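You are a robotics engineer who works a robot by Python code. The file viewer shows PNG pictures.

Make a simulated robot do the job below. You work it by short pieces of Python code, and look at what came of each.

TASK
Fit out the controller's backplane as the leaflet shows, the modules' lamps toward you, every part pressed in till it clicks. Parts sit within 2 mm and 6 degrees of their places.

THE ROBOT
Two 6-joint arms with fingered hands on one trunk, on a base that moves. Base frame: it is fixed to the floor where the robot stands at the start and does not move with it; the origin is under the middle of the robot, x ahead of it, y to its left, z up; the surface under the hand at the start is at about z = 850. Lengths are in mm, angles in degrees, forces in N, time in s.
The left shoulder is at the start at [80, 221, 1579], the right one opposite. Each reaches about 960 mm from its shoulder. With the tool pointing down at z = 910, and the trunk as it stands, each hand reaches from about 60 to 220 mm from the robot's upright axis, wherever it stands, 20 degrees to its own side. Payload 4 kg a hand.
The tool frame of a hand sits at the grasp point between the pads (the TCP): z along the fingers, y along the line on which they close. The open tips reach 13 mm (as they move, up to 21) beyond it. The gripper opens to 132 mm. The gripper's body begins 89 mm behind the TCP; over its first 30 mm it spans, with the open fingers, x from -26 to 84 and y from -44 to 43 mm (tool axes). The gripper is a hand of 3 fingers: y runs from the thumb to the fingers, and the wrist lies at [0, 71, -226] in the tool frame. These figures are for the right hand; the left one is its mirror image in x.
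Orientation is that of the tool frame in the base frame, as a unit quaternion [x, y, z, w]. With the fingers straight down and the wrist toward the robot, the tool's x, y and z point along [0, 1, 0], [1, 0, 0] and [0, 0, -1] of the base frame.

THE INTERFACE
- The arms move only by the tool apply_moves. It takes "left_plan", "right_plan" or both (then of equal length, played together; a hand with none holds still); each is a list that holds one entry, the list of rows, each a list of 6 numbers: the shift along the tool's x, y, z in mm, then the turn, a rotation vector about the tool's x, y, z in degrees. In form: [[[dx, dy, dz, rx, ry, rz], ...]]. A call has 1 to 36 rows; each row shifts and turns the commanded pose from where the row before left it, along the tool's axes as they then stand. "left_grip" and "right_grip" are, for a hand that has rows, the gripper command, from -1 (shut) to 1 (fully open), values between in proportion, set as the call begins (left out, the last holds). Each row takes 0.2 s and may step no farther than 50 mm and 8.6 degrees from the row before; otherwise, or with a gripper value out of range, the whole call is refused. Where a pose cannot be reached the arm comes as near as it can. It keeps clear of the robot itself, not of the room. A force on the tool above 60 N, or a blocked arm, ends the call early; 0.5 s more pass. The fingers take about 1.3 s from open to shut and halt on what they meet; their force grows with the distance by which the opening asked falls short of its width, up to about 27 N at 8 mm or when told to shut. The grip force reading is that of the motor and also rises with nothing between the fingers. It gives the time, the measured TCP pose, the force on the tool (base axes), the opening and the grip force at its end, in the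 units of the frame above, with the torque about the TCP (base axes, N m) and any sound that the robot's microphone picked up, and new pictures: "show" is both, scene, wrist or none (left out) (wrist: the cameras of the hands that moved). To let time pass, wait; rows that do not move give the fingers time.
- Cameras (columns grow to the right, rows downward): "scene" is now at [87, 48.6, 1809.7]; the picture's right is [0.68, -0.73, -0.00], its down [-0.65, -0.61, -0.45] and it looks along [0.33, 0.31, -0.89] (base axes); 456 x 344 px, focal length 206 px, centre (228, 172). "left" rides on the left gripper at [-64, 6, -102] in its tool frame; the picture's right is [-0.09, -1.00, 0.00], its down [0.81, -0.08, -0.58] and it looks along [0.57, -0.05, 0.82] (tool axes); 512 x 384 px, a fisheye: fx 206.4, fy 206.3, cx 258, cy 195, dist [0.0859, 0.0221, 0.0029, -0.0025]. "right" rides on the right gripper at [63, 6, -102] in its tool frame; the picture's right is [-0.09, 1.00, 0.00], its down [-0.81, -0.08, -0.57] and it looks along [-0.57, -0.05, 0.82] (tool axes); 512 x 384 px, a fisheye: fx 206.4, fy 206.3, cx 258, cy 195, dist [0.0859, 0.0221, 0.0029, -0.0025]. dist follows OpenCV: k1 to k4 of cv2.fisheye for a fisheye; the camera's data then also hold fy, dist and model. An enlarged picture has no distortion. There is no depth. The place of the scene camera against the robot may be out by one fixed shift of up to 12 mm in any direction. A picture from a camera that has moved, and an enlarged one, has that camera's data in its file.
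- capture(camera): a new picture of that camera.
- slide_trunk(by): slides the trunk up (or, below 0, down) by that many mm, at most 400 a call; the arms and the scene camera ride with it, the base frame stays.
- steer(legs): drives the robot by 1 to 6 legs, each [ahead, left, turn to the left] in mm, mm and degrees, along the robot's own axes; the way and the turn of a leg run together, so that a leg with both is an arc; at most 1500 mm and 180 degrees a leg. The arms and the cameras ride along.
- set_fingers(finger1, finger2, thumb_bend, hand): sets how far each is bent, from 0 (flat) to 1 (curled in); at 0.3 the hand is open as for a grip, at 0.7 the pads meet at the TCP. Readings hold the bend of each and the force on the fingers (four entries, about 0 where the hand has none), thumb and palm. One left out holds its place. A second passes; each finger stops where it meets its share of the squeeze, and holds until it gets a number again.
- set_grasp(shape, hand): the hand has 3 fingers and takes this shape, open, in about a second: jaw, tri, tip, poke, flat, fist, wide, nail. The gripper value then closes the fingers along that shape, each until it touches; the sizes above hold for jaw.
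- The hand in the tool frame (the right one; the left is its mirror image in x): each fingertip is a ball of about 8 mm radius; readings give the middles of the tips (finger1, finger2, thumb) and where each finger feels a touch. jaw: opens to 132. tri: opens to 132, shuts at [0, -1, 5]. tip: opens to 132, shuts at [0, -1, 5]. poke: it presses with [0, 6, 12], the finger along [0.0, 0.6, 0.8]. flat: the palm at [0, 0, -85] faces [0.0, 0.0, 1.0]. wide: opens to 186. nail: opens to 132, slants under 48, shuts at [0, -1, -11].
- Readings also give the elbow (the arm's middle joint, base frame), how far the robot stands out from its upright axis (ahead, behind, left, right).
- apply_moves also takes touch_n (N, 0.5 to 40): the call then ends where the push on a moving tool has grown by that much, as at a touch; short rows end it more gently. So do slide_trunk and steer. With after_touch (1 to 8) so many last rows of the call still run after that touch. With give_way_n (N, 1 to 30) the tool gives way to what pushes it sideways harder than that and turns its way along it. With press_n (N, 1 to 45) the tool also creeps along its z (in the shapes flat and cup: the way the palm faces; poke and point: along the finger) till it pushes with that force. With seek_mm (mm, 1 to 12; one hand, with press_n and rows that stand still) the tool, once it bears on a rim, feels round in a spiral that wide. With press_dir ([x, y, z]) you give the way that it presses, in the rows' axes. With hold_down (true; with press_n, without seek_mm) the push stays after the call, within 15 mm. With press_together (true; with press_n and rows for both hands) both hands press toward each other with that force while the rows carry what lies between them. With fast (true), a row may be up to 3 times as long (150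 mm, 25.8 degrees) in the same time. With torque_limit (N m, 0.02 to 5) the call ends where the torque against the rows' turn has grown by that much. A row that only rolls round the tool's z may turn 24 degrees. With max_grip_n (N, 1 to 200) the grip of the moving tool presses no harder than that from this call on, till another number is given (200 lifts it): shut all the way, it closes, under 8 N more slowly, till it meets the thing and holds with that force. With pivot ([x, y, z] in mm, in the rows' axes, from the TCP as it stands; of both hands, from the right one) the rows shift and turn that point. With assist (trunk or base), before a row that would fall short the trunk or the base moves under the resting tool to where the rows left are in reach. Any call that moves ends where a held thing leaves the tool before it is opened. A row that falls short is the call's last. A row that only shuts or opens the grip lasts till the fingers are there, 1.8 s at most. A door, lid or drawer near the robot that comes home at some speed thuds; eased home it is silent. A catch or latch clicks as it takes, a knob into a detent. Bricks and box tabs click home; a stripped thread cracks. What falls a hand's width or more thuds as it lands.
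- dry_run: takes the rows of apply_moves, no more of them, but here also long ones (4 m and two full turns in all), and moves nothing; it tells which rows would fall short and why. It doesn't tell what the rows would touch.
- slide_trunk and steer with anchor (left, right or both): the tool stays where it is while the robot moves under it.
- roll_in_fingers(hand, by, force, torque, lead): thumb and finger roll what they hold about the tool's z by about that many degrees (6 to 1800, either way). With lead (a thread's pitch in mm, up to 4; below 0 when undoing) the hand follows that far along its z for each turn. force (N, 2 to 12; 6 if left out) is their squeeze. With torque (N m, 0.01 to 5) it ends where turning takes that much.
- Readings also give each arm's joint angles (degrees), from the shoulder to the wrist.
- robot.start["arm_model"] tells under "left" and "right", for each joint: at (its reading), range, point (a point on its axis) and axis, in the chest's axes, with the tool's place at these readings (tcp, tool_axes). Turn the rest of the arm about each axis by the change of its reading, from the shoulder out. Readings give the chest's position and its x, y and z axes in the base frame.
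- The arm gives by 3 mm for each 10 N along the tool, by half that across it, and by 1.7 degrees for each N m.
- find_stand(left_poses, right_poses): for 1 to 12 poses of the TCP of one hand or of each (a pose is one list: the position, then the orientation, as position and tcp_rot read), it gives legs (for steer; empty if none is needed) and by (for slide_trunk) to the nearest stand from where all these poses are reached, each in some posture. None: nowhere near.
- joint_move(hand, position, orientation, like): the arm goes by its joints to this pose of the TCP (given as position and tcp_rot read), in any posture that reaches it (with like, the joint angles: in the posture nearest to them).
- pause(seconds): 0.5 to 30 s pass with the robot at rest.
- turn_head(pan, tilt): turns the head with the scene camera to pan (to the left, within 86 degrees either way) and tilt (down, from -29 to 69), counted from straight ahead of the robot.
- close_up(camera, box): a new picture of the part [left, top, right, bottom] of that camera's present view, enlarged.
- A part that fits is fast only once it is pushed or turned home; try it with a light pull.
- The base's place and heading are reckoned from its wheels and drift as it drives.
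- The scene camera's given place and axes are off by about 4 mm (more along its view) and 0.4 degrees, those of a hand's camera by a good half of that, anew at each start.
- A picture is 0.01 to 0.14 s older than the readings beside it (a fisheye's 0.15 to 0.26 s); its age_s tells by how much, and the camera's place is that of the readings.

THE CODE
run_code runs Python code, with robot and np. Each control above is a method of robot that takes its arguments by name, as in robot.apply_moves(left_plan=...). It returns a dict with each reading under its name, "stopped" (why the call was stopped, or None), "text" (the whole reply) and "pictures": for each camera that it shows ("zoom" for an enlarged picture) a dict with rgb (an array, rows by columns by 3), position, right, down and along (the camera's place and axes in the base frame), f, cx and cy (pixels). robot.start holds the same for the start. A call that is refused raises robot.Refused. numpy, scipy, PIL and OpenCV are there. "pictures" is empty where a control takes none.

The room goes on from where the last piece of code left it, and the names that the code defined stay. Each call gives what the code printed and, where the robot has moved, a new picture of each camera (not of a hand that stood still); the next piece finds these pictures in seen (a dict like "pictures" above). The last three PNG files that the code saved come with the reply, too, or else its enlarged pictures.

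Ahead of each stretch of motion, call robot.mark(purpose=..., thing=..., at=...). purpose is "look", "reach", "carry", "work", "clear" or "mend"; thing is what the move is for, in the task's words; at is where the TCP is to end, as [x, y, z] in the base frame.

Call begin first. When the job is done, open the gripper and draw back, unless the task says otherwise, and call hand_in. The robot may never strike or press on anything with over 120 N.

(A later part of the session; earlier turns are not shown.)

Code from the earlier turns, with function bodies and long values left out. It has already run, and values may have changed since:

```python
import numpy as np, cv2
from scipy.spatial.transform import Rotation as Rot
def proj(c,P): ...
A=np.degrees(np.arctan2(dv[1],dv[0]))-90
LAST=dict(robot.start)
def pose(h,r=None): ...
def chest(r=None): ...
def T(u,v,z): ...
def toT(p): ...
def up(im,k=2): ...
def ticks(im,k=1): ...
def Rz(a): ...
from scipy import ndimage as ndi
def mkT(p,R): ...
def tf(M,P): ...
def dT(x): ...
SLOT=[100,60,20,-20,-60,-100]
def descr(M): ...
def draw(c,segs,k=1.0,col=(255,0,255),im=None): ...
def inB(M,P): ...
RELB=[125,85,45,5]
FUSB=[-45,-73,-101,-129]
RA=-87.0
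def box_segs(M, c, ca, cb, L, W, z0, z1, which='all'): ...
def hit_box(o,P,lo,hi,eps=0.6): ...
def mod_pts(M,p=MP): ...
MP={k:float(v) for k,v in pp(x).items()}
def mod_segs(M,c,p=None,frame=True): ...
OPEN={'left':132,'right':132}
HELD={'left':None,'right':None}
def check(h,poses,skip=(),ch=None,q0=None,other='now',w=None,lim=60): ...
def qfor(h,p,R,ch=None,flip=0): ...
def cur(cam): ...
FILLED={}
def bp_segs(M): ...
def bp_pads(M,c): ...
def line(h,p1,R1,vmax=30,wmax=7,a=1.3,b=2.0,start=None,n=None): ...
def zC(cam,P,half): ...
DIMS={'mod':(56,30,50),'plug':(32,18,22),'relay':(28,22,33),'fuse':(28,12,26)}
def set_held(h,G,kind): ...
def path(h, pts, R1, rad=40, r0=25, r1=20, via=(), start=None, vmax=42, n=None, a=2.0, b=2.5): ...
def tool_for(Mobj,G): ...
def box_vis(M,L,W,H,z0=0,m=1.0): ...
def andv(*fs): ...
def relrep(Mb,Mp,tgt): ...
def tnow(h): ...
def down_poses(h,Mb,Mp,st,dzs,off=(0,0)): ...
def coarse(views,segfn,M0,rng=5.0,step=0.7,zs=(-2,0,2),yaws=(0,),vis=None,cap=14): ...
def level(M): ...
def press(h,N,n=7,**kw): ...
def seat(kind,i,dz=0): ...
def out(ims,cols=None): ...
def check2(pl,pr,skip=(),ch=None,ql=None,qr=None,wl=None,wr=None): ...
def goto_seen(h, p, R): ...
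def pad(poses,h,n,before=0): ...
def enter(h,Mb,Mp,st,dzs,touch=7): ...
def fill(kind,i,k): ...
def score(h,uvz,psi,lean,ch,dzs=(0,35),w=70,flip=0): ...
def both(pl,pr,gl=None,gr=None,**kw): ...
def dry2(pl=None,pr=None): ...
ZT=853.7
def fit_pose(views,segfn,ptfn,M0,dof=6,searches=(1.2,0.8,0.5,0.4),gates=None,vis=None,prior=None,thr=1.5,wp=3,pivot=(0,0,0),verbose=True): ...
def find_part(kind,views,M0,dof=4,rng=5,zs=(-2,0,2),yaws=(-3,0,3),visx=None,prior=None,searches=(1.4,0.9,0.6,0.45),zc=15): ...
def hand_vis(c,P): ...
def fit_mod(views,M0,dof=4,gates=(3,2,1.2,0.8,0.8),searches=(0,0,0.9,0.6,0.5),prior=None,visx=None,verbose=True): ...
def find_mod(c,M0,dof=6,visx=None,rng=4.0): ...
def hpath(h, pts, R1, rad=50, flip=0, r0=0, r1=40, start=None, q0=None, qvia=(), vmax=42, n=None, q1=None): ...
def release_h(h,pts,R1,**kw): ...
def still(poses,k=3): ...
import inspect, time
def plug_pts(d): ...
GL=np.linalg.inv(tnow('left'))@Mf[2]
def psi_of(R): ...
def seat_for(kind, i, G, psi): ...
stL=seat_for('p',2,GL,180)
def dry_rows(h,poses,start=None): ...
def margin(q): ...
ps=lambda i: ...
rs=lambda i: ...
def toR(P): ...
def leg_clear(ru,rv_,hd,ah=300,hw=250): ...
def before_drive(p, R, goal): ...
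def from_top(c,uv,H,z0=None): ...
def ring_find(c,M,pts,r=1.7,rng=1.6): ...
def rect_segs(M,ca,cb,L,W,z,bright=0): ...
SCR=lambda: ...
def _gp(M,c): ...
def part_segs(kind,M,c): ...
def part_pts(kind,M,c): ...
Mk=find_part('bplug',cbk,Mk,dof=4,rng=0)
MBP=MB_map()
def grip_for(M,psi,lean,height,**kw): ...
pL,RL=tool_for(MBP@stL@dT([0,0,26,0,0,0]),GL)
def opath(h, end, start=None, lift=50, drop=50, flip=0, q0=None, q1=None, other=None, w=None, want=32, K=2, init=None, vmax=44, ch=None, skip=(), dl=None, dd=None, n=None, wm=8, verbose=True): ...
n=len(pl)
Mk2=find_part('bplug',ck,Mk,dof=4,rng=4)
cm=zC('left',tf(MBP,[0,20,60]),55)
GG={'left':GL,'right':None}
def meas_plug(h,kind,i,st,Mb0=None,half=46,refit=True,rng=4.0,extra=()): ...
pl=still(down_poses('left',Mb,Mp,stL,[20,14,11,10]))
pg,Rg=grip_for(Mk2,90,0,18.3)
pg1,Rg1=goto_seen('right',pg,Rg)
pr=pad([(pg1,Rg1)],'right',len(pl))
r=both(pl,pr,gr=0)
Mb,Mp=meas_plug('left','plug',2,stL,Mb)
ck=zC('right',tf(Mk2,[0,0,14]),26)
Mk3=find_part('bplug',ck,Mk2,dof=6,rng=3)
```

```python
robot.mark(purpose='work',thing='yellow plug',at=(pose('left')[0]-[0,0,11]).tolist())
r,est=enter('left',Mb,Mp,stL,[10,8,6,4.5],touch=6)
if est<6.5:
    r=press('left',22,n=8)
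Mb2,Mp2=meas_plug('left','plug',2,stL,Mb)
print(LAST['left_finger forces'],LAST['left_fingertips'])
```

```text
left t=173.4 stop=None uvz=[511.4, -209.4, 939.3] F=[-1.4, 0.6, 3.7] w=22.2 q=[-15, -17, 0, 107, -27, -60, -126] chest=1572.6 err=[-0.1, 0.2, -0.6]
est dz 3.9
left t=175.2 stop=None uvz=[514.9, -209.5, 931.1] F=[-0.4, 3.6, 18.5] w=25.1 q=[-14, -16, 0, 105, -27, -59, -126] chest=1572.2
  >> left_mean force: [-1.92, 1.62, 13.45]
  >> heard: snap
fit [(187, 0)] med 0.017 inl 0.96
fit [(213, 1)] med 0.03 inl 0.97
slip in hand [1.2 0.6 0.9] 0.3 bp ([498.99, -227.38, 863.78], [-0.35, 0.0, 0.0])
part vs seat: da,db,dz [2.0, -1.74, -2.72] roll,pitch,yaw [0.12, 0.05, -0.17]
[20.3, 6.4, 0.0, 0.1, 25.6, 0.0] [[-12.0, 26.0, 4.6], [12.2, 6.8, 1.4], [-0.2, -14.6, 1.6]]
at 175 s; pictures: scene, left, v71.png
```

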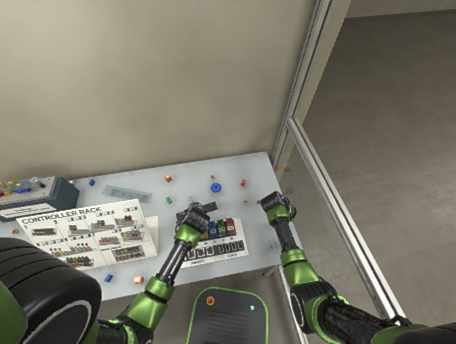

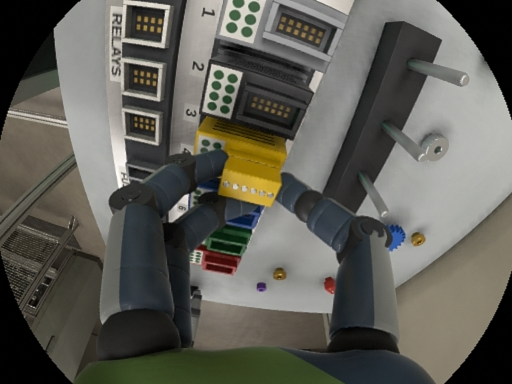

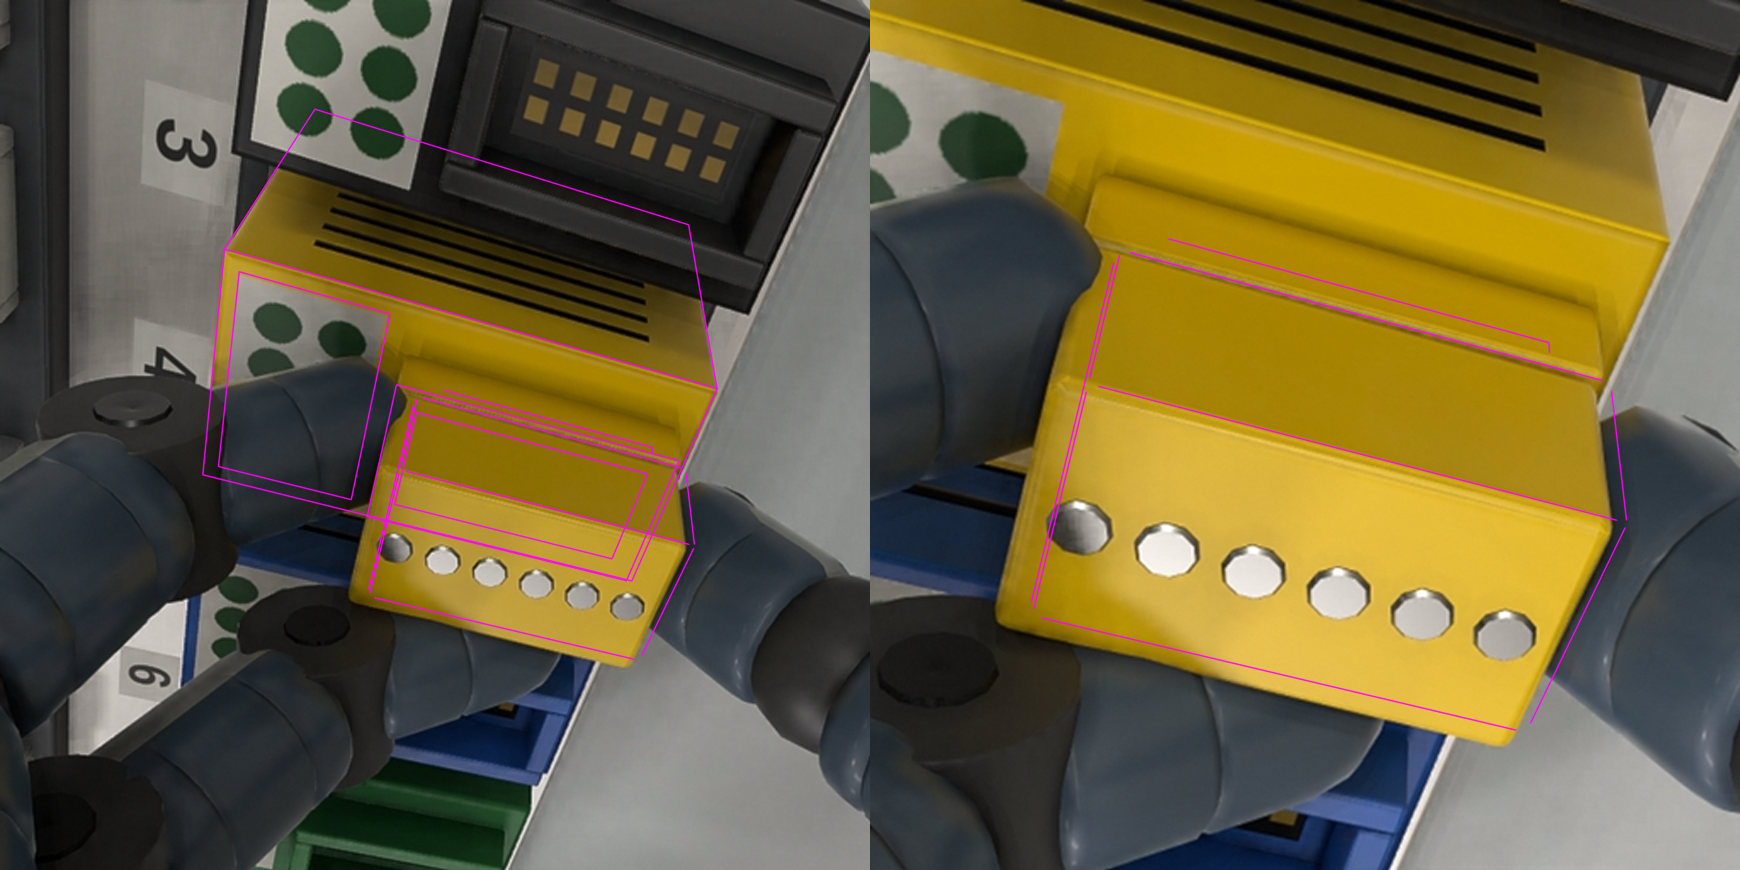

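```python
def verify(h,kind,st,Mb,zc=14,half=26,show=True):
    c=zC(h,tf(Mb@st,[0,0,zc]),half); M=find_part(kind,c,Mb@st,dof=4,rng=2.1,zs=(-1,0,1,2,3),yaws=(0,)); relrep(Mb,M,st)
    if show: out([draw(c,part_segs(kind,M,c),1.4)])
    return M
verify('left','plug',stL,Mb2)
fill('p',2,'plug'); HELD['left']=None
for ln in (0,6,12): print(ln,score('left',(366,265,872),317,ln,chest(),(0,60)),score('left',ps(3),90,ln,chest(),(0,40))[0])
Mbl=mkT(T(366,265,ZT),Rz(A+47)); pb,Rb=grip_for(Mbl,317,6,18)
stR=seat_for('p',1,GG['right'],270); pR,RR=tool_for(MBP@stR@dT([0,0,28,0,0,0]),GG['right']); print(toT(pR).round(),psi_of(RR),qfor('right',pR,RR).round())
p0=pose('left')[0]
pl=still(release_h('left',[p0+[0,0,70],T(510,-50,1170),T(470,130,1170),pb+[0,0,150],pb+[0,0,55]],Rb,rad=90,r0=45,r1=40,vmax=46))
p0r=pose('right')[0]
pr=still(hpath('right',[p0r+[0,0,120],T(560,-400,1060),pR+[0,0,60],pR],RR,rad=80,r0=40,r1=45,vmax=44))
n=max(len(pl),len(pr)); print(len(pl),len(pr)); pl=pad(pl,'left',n); pr=pad(pr,'right',n)
check2(pl,pr,wl=44); dry2(pl,pr)
print([(toT(p).round().tolist(),round(psi_of(R)),round(float(np.degrees(np.arccos(-R[2,2]))))) for p,R in pr[::3]])
```

```text
fit [(323, 6)] med 0.084 inl 0.98
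part vs seat: da,db,dz [0.12, 0.17, 0.92] roll,pitch,yaw [0.0, 0.0, -0.51]
0 (np.float64(12.237816155478498), array([ 71. ,  -5. ,   0. ,  85.4, -40.6, -79.4, -87.8])) 20.625082481302723
6 (np.float64(15.906839969120469), array([ 70.7,  -1.3,   0. ,  81.2, -40.6, -83.9, -91.1])) 22.42758829295302
12 (np.float64(19.246467665817022), array([ 70.4,   2.7,   0. ,  76.1, -40.8, -87.8, -94. ])) 24.483090645192682
[ 510. -170.  969.] 266.79009476065403 [-48.  19.   0.  72.  30. -73. 118.]
24 32
left rows 32 bad [] end q [71.0, -3.0, 0.0, 92.0, -40.0, -91.0, -97.0] minmargin 4.0 {'leaf': (19, 8), 'pins': (24, 0), 'plate': (35, 0), 'm0': (50, 0), 'mf0': (56, 0), 'm1': (11, 0), 'mf1': (17, 0), 'm3': (3, 0), 'mf3': (6, 0), 'm2': (-3, 0), 'mf2': (0, 0), 'm4': (40, 0), 'mf4': (45, 0), 'p2': (1, 0)}
right rows 32 bad [] end q [-48.0, 19.0, 0.0, 72.0, 30.0, -73.0, 118.0] minmargin 17.6 {'pins': (56, 28), 'table': (16, 0), 'm0': (32, 28), 'mf0': (30, 28), 'm1': (26, 28), 'mf1': (18, 28), 'm3': (59, 28), 'mf3': (59, 28), 'm2': (32, 28), 'mf2': (30, 28), 'p2': (20, 28)}
['every row is in reach']
[([474.0, -560.0, 893.0], 84, 0), ([478.0, -553.0, 959.0], 73, 14), ([494.0, -523.0, 1003.0], 58, 30), ([518.0, -479.0, 1028.0], 40, 42), ([539.0, -429.0, 1044.0], 12, 49), ([545.0, -373.0, 1050.0], 338, 49), ([541.0, -316.0, 1048.0], 310, 42), ([530.0, -260.0, 1041.0], 291, 30), ([518.0, -207.0, 1030.0], 275, 14), ([510.0, -170.0, 979.0], 267, 5), ([510.0, -170.0, 969.0], 267, 5)]
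at 175 s; pictures: scene, v72.png
```

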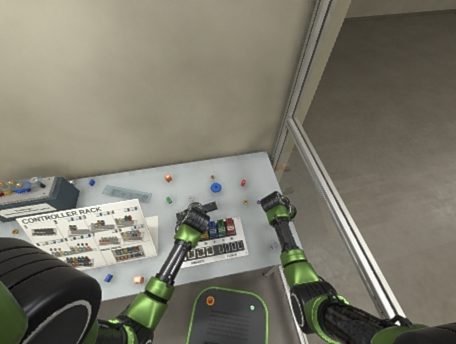

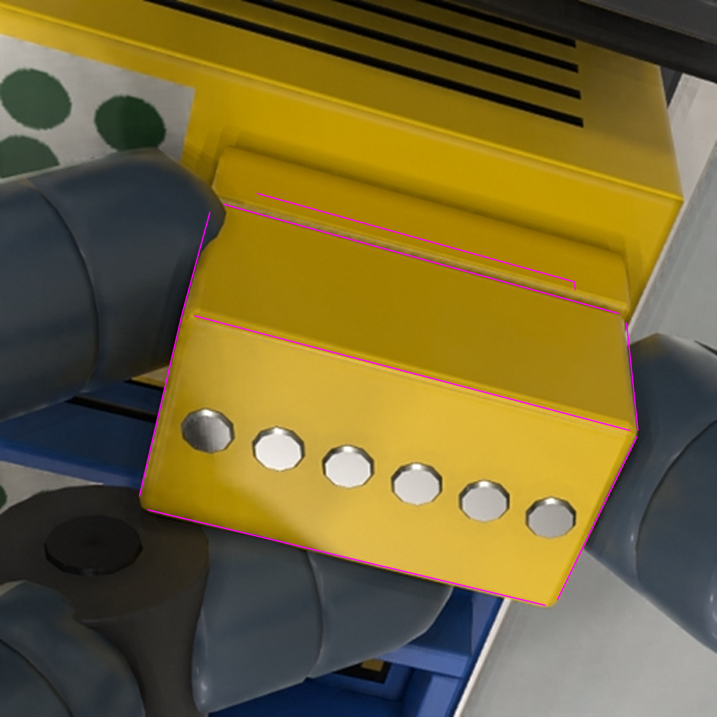

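```python
pl=still(release_h('left',[p0+[0,0,70],T(497,-60,1160),T(458,130,1165),pb+[0,0,150],pb+[0,0,55]],Rb,rad=90,r0=45,r1=40,vmax=40))
n=max(len(pl),len(pr)); pl=pad(pl,'left',n); pr=pad(pr,'right',n)
check('left',pl,other=None,w=44,lim=30); b=dry_rows('left',pl); print(b,n)
if not b[0]:
    robot.mark(purpose='carry',thing='black plug (left hand lets go and reaches for the blue plug)',at=pR.tolist())
    r=both(pl,pr,gl=42)
    Mb,Mp=meas_plug('right','bplug',1,stR)
    cur('left'); cbl=zC('left',tf(Mbl,[0,0,14]),34); out([cbl['rgb']])
```

```text
left rows 32 bad [] end q [71.0, -3.0, 0.0, 92.0, -40.0, -91.0, -97.0] minmargin 5.3 {'leaf': (28, 9), 'pins': (24, 0), 'm1': (11, 0), 'mf1': (17, 0), 'm3': (3, 0), 'mf3': (6, 0), 'm2': (-3, 0), 'mf2': (0, 0), 'p2': (1, 0)}
([], '') 32
left t=181.7 stop=None uvz=[365.6, 266.0, 930.1] F=[0.3, 0.6, 0.1] w=43.4 q=[72, -3, 0, 93, -40, -90, -98] chest=1572.3 err=[-1.0, 0.8, -1.1]
  >> left_mean force: [0.34, -0.31, -0.01]
right t=181.7 stop=None uvz=[509.1, -167.7, 968.3] F=[0.0, 0.5, -0.2] w=14.3 q=[-49, 18, 0, 74, 30, -73, 119] chest=1572.3 err=[-1.3, 2.4, -0.6]
  >> right_mean force: [0.27, -0.13, -0.03]
fit [(375, 0)] med 0.028 inl 0.93
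fit [(119, 2)] med 0.043 inl 0.91
slip in hand [ 0.  -0.3  0.1] 1.25 bp ([494.81, -231.24, 854.12], [-0.94, 0.0, 0.0])
part vs seat: da,db,dz [-5.8, -2.54, 41.5] roll,pitch,yaw [1.12, 0.09, 0.13]
at 182 s; pictures: scene, right, left, v73.png, v74.png
```

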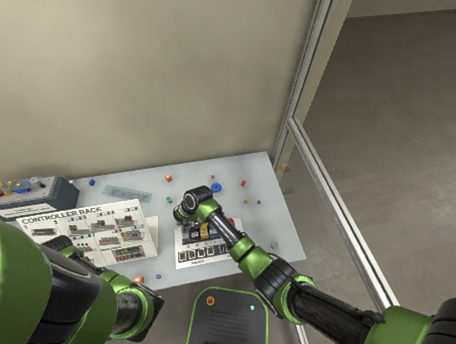

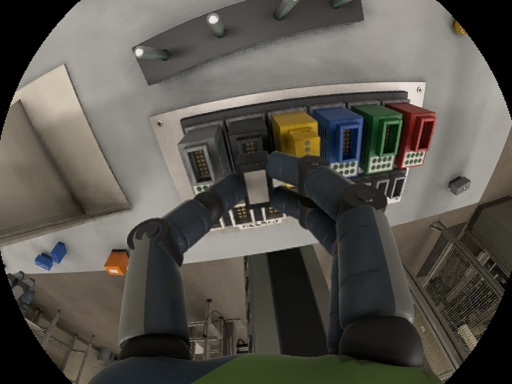

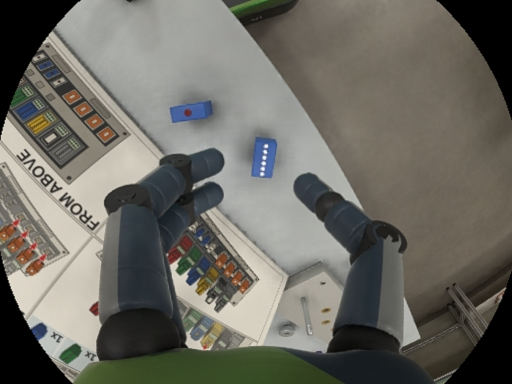

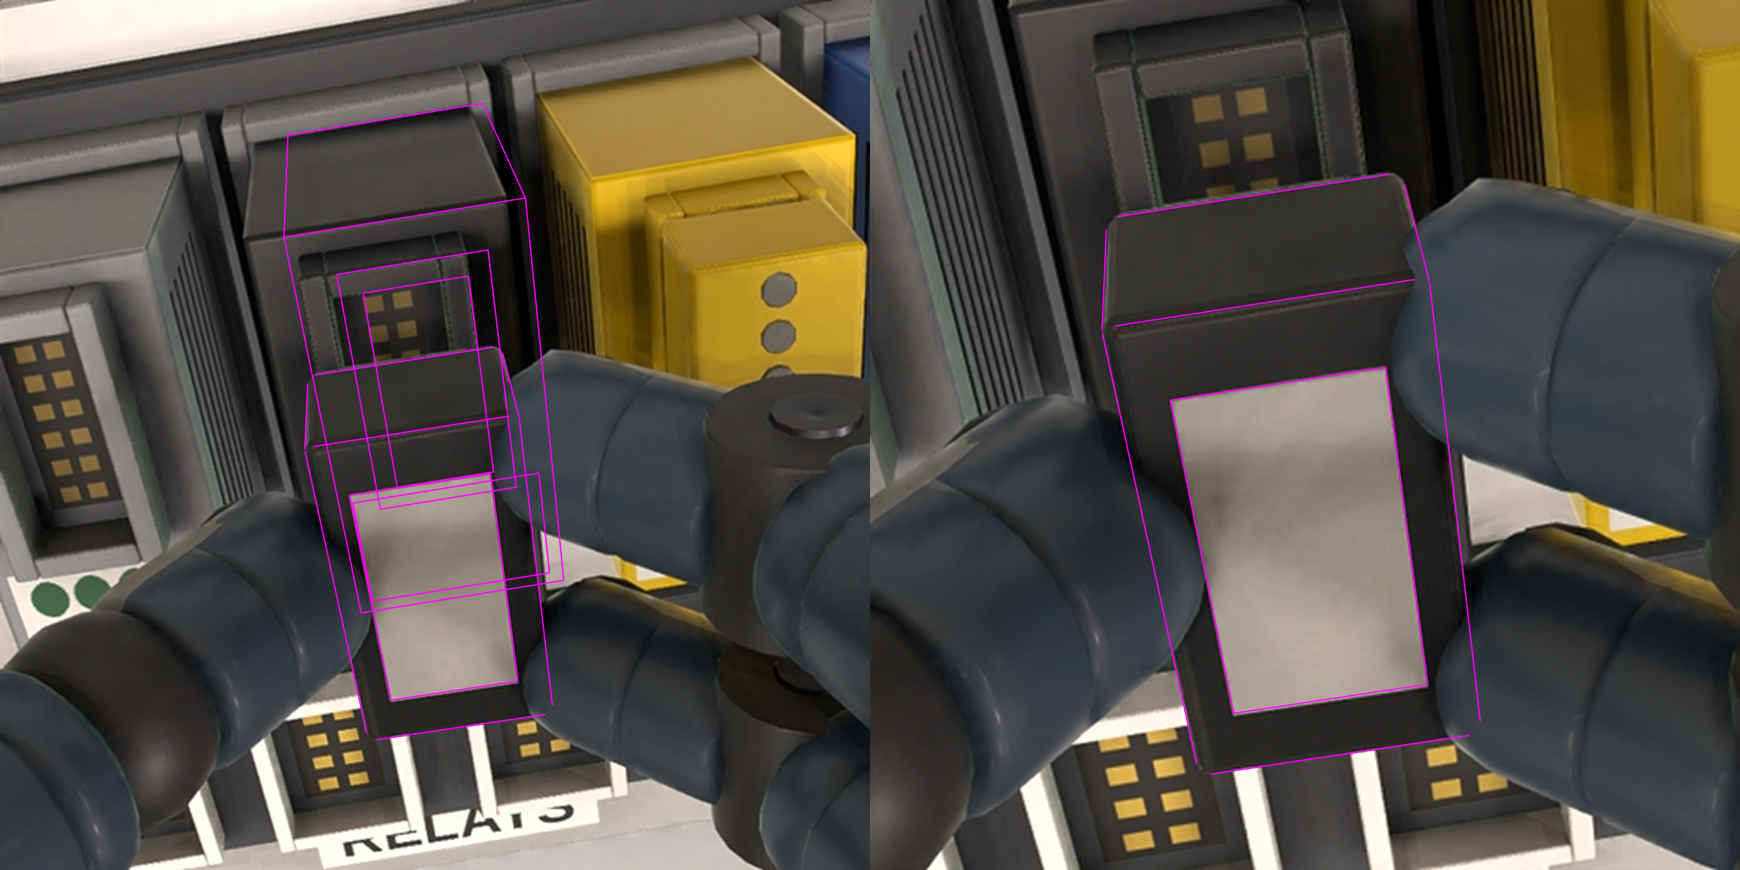

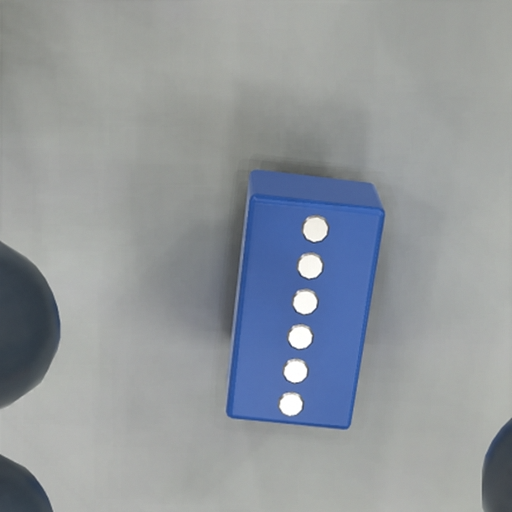

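```python
def asm_boxes():
    B=[]; bx=lambda ca,cb,L,W,z0,z1:B.append((np.array([ca-L/2,cb-W/2,z0]),np.array([ca+L/2,cb+W/2,z1])))
    def ring(ca,cb,L,W,l,w,z0,z1):
        for s in (-1,1): bx(ca,cb+s*(W+w)/4,L,(W-w)/2,z0,z1); bx(ca+s*(L+l)/4,cb,(L-l)/2,W,z0,z1)
    for i,b in enumerate(SLOT):
        bx(0,b,56,30,0,51.9); bx(0,b,63,36.8,-5,11.65); ring(8.93,b,32.3,18.3,26.7,12.8,51.9,59.75)
        if ('p',i) in FILLED: bx(9,b,32,18,52,75.8)
    for i,b in enumerate(RELB):
        ring(RA,b,34.4,28.5,28.7,22.7,0,7.6)
        if ('r',i) in FILLED: bx(RA,b,28,22,0,DIMS['relay'][2])
    for i,b in enumerate(FUSB):
        ring(RA,b,34.2,18.3,28.8,12.8,0,9.5)
        if ('f',i) in FILLED: bx(RA,b,28,12,0,DIMS['fuse'][2])
    return B
def asm_model(M,c,vx):
    I4=np.eye(4); cl=dict(position=inB(M,c['position'])); B=asm_boxes(); S=list(bp_segs(I4)); D=[]; Gd=[]
    for i,b in enumerate(SLOT):
        Mm=seat('m',i); S+=box_segs(I4,cl,0,b,56,30,12,51.9)+rect_segs(Mm,MP['pa'],0,MP['pl'],MP['pw'],MP['H']+0.2,1)+rect_segs(I4,0,b,62.98,36.77,11.65,0)
        D.append(mod_pts(Mm)[0][0])
        if ('p',i) not in FILLED:
            S+=rect_segs(Mm,MP['fa'],0,MP['fL'],MP['fW'],MP['H']+MP['fh'],0)+rect_segs(Mm,MP['fa'],0,MP['fl'],MP['fw'],MP['H']+MP['fh'],0)
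            if i!=2: Gd.append(mod_pts(Mm)[1][0])
    Gd.append(bp_pads(M,c)); H,W=c['rgb'].shape[:2]
    def vis(Q):
        uv=proj(c,tf(M,Q)); v=(uv[:,0]>4)&(uv[:,0]<W-5)&(uv[:,1]>4)&(uv[:,1]<H-5)&vx(c,tf(M,Q))
        for lo,hi in B: v&=~hit_box(cl['position'],Q,lo+0.3,hi-0.3,0.01)&~hit_box(cl['position'],Q,lo-0.8,hi+0.8,6)
        return v
    n=15; t=np.linspace(0,1,n); Q=np.array([s[0]+(s[1]-s[0])*t[:,None] for s in S]); Vv=vis(Q.reshape(-1,3)).reshape(-1,n); segs=[]
    for s,q,v in zip(S,Q,Vv):
        lab,k=ndi.label(v)
        for j in range(1,k+1):
            ix=np.where(lab==j)[0]
            if len(ix)>=3 and np.linalg.norm(q[ix[-1]]-q[ix[0]])>4: segs.append((q[ix[0]],q[ix[-1]],None if s[2] is None else s[2]-(s[0]+s[1])/2+(q[ix[0]]+q[ix[-1]])/2))
    D=np.vstack(D); Gd=np.vstack(Gd)
    return segs,D[vis(D)],Gd[vis(Gd)]
def asm_tf(segs,M): return [(tf(M,a),tf(M,b),None if d is None else tf(M,d)) for a,b,d in segs]
def find_asm(c,M0,visx=None,rng=5,dof=6,pivot=(0,0,50)):
    vx=andv(hand_vis,visx) if visx else hand_vis; M=M0
    if rng:
        sg,D,Gd=asm_model(M,c,vx); M=coarse([c],lambda M_,c_:asm_tf(sg,M_),level(M0),rng=rng,step=0.8,zs=(-3,-1.5,0,1.5,3))
    for df,se in ((4,(1.2,0.8)),(dof,(0.7,0.5,0.4))):
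        sg,D,Gd=asm_model(M,c,vx)
        M=fit_pose([c],lambda M_,c_:asm_tf(sg,M_),lambda M_,c_:[(tf(M_,D),'dots'),(tf(M_,Gd),'gold')],M,df,se,thr=1.5,pivot=pivot,verbose=(se[0]<1))
    return M,asm_tf(sg,M)
def meas(h,kind,st,Mb0=None,half=52,refit=True,rng=5.0,crng=0,show=True,dof=6):
    Mb0=MBP if Mb0 is None else Mb0; cur(h); M0=tnow(h)@GG[h]; L,W,H=DIMS[kind]; ps_=tf(Mb0@st,[0,0,4])
    cp=zC(h,tf(M0,[0,0,H*0.55]),26 if H<30 else 31); cm=zC(h,(ps_*2+tf(M0,[0,0,H/2]))/3,half)
    Mp=find_part(kind,cp,M0,dof=6,rng=crng,searches=(0.9,0.6,0.45),prior=(.3,.3,.3,.3,.3,.3),zc=H/2) if refit else M0
    vx=andv(box_vis(Mp,32,18,23,z0=8,m=1.5),box_vis(Mp,26,12,8,m=1.5)) if 'plug' in kind else box_vis(Mp,L,W,H,m=1.5)
    Mb,sg=find_asm(cm,Mb0,vx,rng=rng,pivot=tuple(st[:3,3]),dof=dof)
    Gn=np.linalg.inv(tnow(h))@Mp; print('slip in hand',(tf(Gn,[0,0,12])-tf(GG[h],[0,0,12])).round(2),round(float(np.degrees(Rot.from_matrix(Gn[:3,:3]@GG[h][:3,:3].T).magnitude())),2),'bp',descr(Mb)); GG[h]=Gn
    relrep(Mb,Mp,st)
    if show: out([draw(cm,sg,1.7),draw(cp,part_segs(kind,Mp,cp),1.7)])
    return Mb,Mp
t0=time.time(); Mb,Mp=meas('right','bplug',stR); print(time.time()-t0)
Mbl=find_part('plug',cbl,from_top(cbl,[(250,195),(386,208),(351,430),(226,416)],23),dof=4,rng=0); print(descr(Mbl))
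```

```text
fit [(378, 0)] med 0.026 inl 0.91
fit [(766, 12)] med 0.11 inl 0.78
slip in hand [-0.  -0.   0.1] 0.03 bp ([501.44, -227.61, 869.85], [-0.32, -0.2, -0.27])
part vs seat: da,db,dz [-0.13, 1.65, 25.95] roll,pitch,yaw [0.89, -0.12, -0.5]
6.859591007232666
top size [31.1, 17.6]
fit [(256, 6)] med 0.041 inl 0.99
([364.64, 270.32, 851.3], [45.47, 0.0, 0.0])
at 182 s; pictures: v75.png
```

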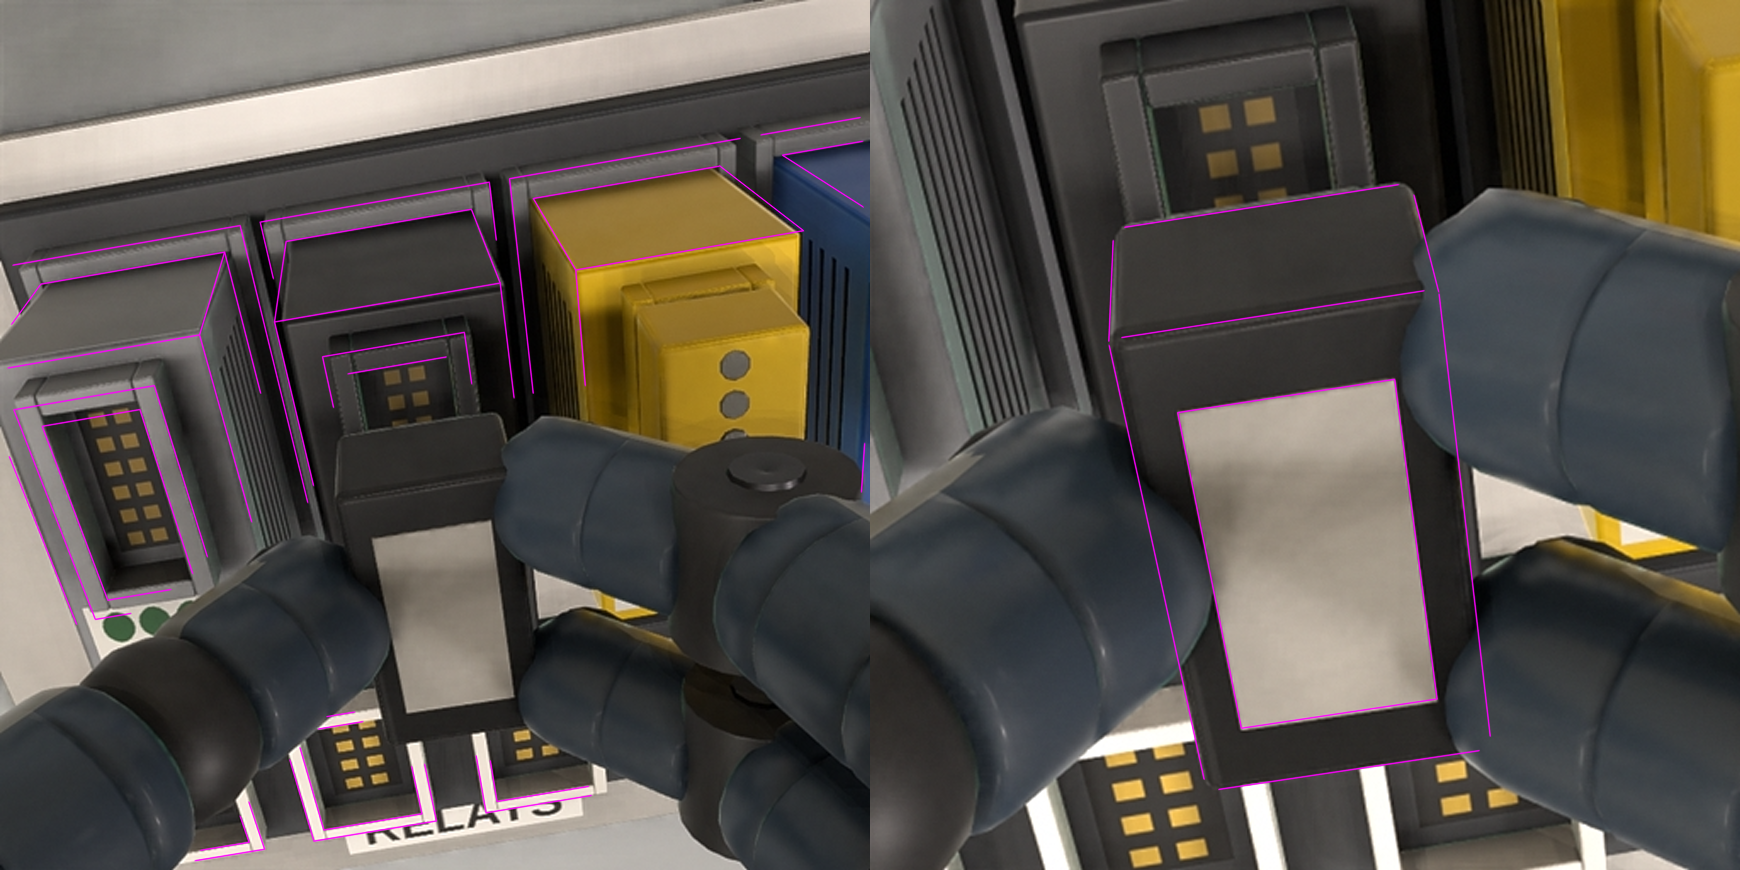

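```python
c1=zC('right',tf(Mb,[20,72,56]),34)
sg,D,Gd=asm_model(Mb,c1,hand_vis)
im=draw(c1,asm_tf(sg,Mb),1.9)
for p in (proj(c1,tf(Mb,Gd))+0.5)*1.9: cv2.circle(im,tuple(np.round(p).astype(int)),3,(0,255,255),-1)
out([im,up(c1['rgb'],1.9)])
```

```text
at 182 s; pictures: v76.png
```

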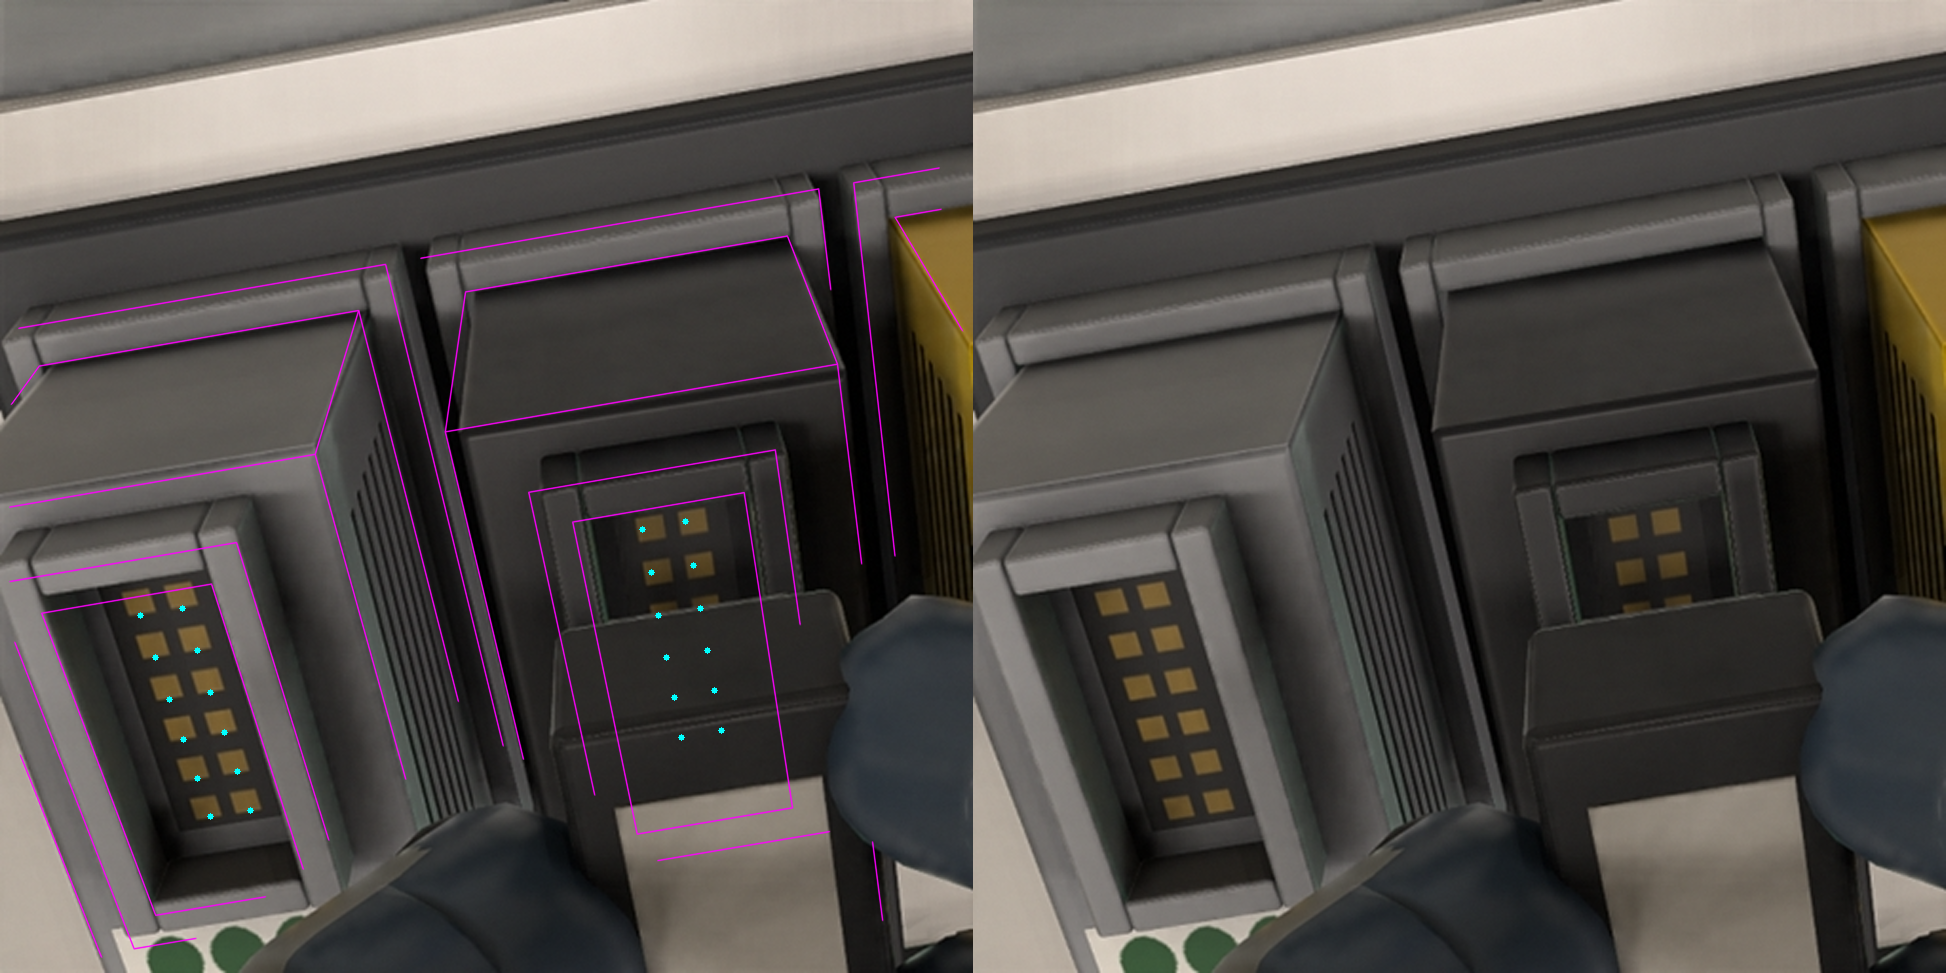

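```python
def find_tgt(c,Mb,i,vx):
    vx=andv(hand_vis,vx); sg,D,Gd=asm_model(Mb,c,vx); own=lambda P:(abs(P[...,1]-SLOT[i])<15.5)&(P[...,2]>45)&(abs(P[...,0])<29)
    sg=[s for s in sg if own((s[0]+s[1])/2)]; D=D[own(D)]; Gd=Gd[own(Gd)]
    M=fit_pose([c],lambda M_,c_:[],lambda M_,c_:[(tf(M_,D),'dots'),(tf(M_,Gd),'gold')],Mb,4,(0,),gates=(1.7,),prior=(.01,.01,3,0,0,3),pivot=(9,SLOT[i],52),verbose=False)
    M=fit_pose([c],lambda M_,c_:asm_tf(sg,M_),lambda M_,c_:[(tf(M_,D),'dots'),(tf(M_,Gd),'gold')],M,4,(0.8,0.6,0.45),thr=1.0,prior=(0,0,.4,0,0,.3),wp=6,pivot=(9,SLOT[i],52))
    print('module vs assembly',inB(Mb,tf(M,[9,SLOT[i],56]))-[9,SLOT[i],56])
    return M,asm_tf(sg,M)
def meas_plug(h,kind,i,st,Mb0=None,rng=5.0,crng=0,refit=True):
    Mb,Mp=meas(h,kind,st,Mb0,rng=rng,crng=crng,show=False,refit=refit,dof=4); vx=andv(box_vis(Mp,32,18,23,z0=8,m=1.2),box_vis(Mp,26,12,8,m=1.2))
    c=zC(h,(tf(Mb@st,[0,0,4])+tf(Mp,[0,0,14]))/2,36); Mt,sg=find_tgt(c,Mb,i,vx); relrep(Mt,Mp,st)
    out([draw(c,sg+part_segs(kind,Mp,c),1.8)]); return Mt,Mp
Mb,Mp=meas_plug('right','bplug',1,stR,Mb,rng=0)
```

```text
fit [(381, 0)] med 0.027 inl 0.91
fit [(783, 10)] med 0.124 inl 0.76
slip in hand [ 0.  0. -0.] 0.02 bp ([501.44, -227.6, 869.79], [-0.31, -0.2, -0.27])
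part vs seat: da,db,dz [-0.15, 1.66, 26.03] roll,pitch,yaw [0.9, -0.11, -0.5]
fit [(164, 4)] med 0.042 inl 0.98
module vs assembly [-1.  -0.5 -2.4]
part vs seat: da,db,dz [-1.19, 1.12, 28.44] roll,pitch,yaw [0.9, -0.11, 0.42]
at 182 s; pictures: v77.png
```

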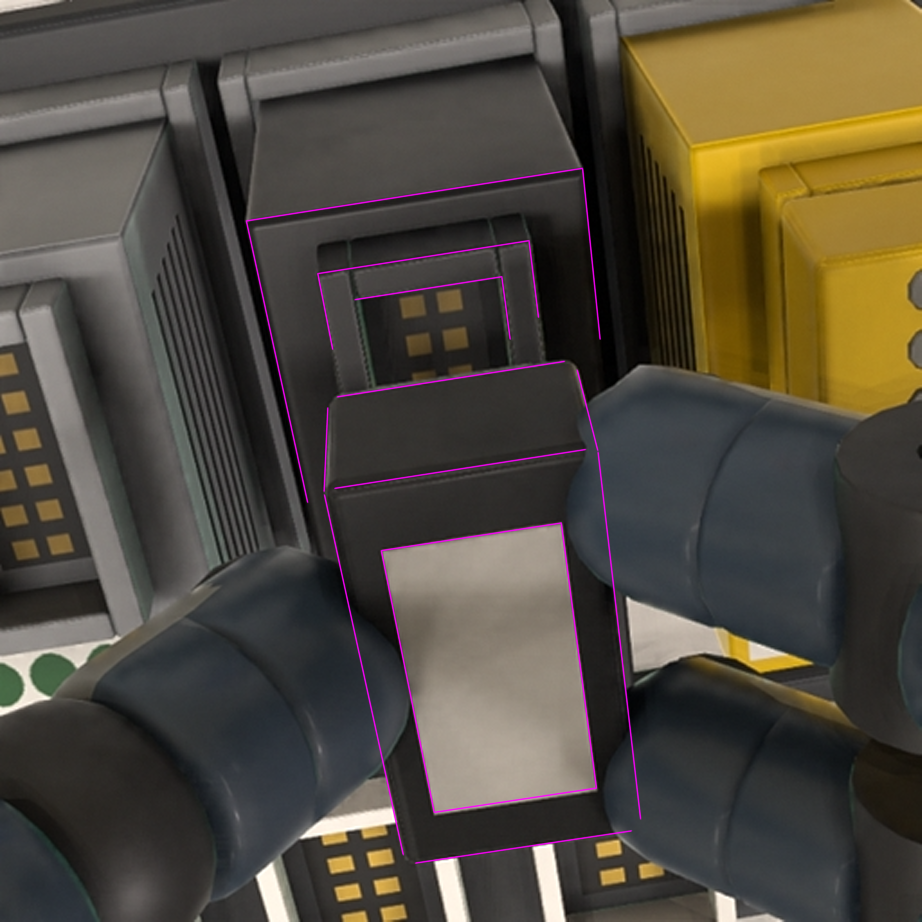

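```python
pr=still(down_poses('right',Mb,Mp,stR,[22,15,11.5,10.3]))
pb,Rb=grip_for(Mbl,317,6,19); pb1,Rb1=goto_seen('left',pb,Rb)
pl=still(line('left',pb1,Rb1,n=4)); print(len(pl),len(pr))
check('left',pl,other=None,w=36)
robot.mark(purpose='carry',thing='black plug (left hand reaches for the blue plug)',at=pr[-1][0].tolist())
r=both(pl,pr,gl=36)
Mb,Mp=meas_plug('right','bplug',1,stR,Mb,rng=0)
cur('left'); cbl=zC('left',tf(Mbl,[0,0,14]),30); Mbl2=find_part('plug',cbl,Mbl,dof=4,rng=3); print(descr(Mbl2))
print('tips in plug frame',inB(np.linalg.inv(tnow('left'))@Mbl2,np.array(LAST['left_fingertips'],float)).round(1).tolist())
```

```text
7 7
left rows 7 bad [] end q [71.0, -1.0, 0.0, 81.0, -41.0, -82.0, -92.0] minmargin 16.3 {'leaf': (36, 3), 'table': (7, 3)}
left t=183.2 stop=None uvz=[365.2, 272.8, 876.9] F=[1.0, 0.7, 0.2] w=35.9 q=[72, -1, 0, 82, -41, -82, -94] chest=1572.3 err=[-0.2, 1.5, 1.6]
  >> left_mean force: [-0.05, -0.2, -0.59]
right t=183.2 stop=None uvz=[508.5, -167.8, 951.3] F=[-0.3, -0.6, 0.0] w=13.2 q=[-49, 18, 0, 70, 32, -70, 117] chest=1572.3 err=[0.5, -0.7, 1.1]
  >> right_mean force: [-0.2, -0.1, -0.1]
fit [(388, 0)] med 0.053 inl 0.98
fit [(623, 6)] med 0.299 inl 0.5
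slip in hand [ 0.6 -0.3 -0.5] 3.77 bp ([499.01, -227.53, 866.22], [-1.26, -0.21, -0.26])
part vs seat: da,db,dz [0.56, -0.05, 12.67] roll,pitch,yaw [3.63, 0.9, 0.17]
fit [(70, 0)] med 0.047 inl 0.99
module vs assembly [-0.   0.3  0.3]
part vs seat: da,db,dz [0.54, 0.27, 12.35] roll,pitch,yaw [3.63, 0.9, 0.01]
fit [(240, 6)] med 0.028 inl 1.0
([365.14, 270.92, 850.27], [45.35, 0.0, 0.0])
tips in plug frame [[-11.3, -25.3, 21.7], [12.9, -25.2, 18.9], [0.5, 27.6, 22.2]]
at 183 s; pictures: scene, right, left, v78.png
```

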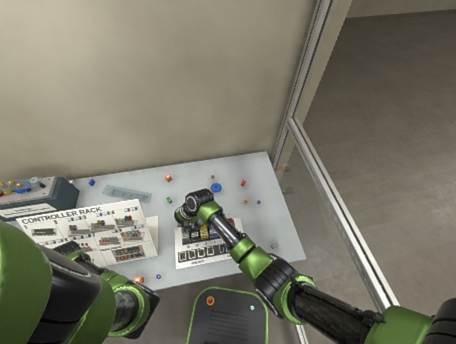

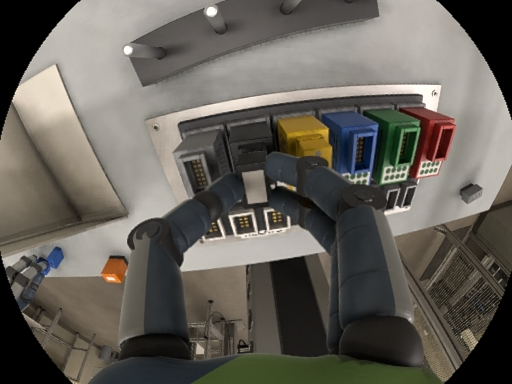

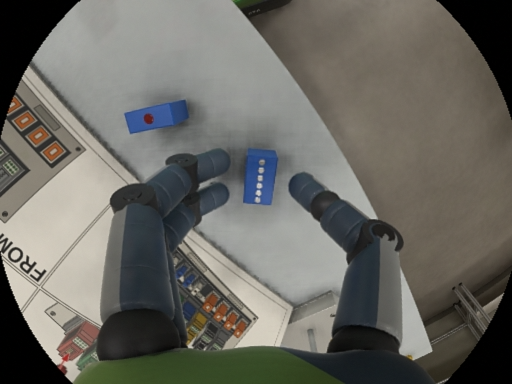

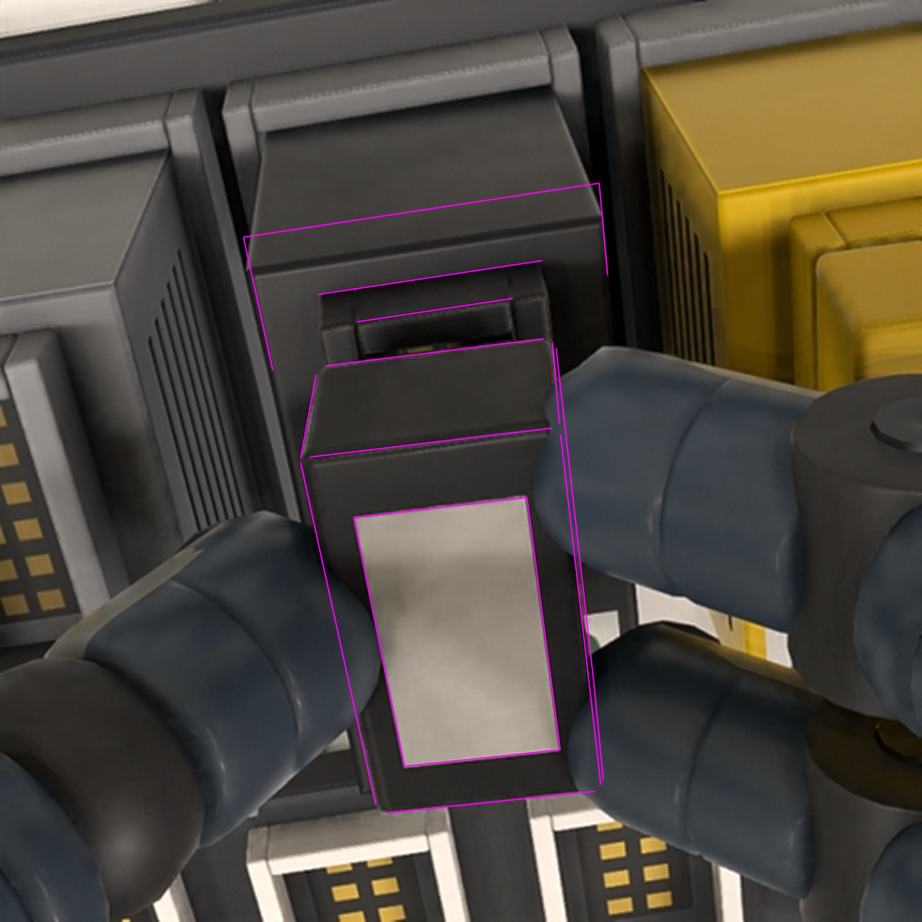

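```python
Mb,Mp=meas_plug('right','bplug',1,stR,Mb,rng=6)
print('tips in plug frame',inB(GG['right'],np.array(LAST['right_fingertips'],float)).round(1).tolist(),LAST['right_fingertips'],LAST['right_finger forces'],LAST['right_touch'] if 'right_touch' in LAST else '')
print(descr(tnow('right')),descr(mkT(*pose('right'))))
```

```text
fit [(369, 0)] med 0.043 inl 0.95
fit [(747, 16)] med 0.169 inl 0.67
slip in hand [-0.   0.   0.1] 0.32 bp ([498.77, -226.56, 869.79], [-0.26, 0.0, 0.0])
part vs seat: da,db,dz [-0.45, 0.87, 8.8] roll,pitch,yaw [4.19, 1.1, -0.7]
fit [(105, 0)] med 0.014 inl 0.92
module vs assembly [0.9 0.1 3.9]
part vs seat: da,db,dz [0.47, 1.03, 4.87] roll,pitch,yaw [4.19, 1.1, 0.23]
tips in plug frame [[-11.1, 13.7, 16.1], [13.5, 13.1, 16.8], [0.3, -15.4, 17.0]] [[12.2, 12.2, 4.5], [-12.4, 12.6, 4.2], [-0.4, -16.4, 4.0]] [13.2, 11.7, 0.0, 0.1, 24.7, 0.0] [[10.8, 7.7, 4.9], [-11.5, 8.0, 3.9], [-0.4, -10.1, 4.2]]
([507.55, -166.98, 951.41], [-3.35, -0.3, 176.21]) ([508.48, -167.76, 951.3], [-3.35, -0.48, 176.13])
at 183 s; pictures: v79.png
```

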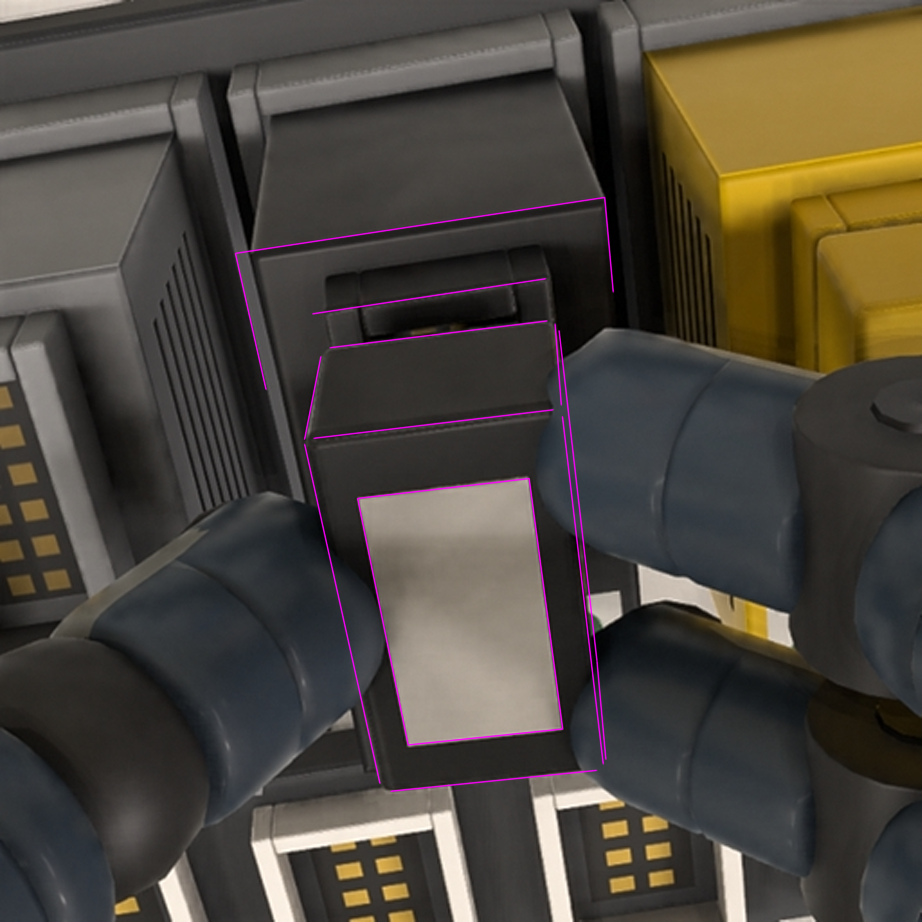

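```python
def bright(c,g=0.5):
    o={k:v for k,v in c.items() if not k.startswith('_')}; o['rgb']=(255*(c['rgb']/255.)**g).astype(np.uint8); return o
c2=zC('right',tf(Mb@stR,[-16,0,5]),21); c2b=bright(c2,0.45)
im=np.clip((c2['rgb'].astype(float)-15)*3.0,0,255).astype(np.uint8)
out([ticks(up(im,2)) if False else up(im,2.5)])
```

```text
at 183 s; pictures: v80.png
```

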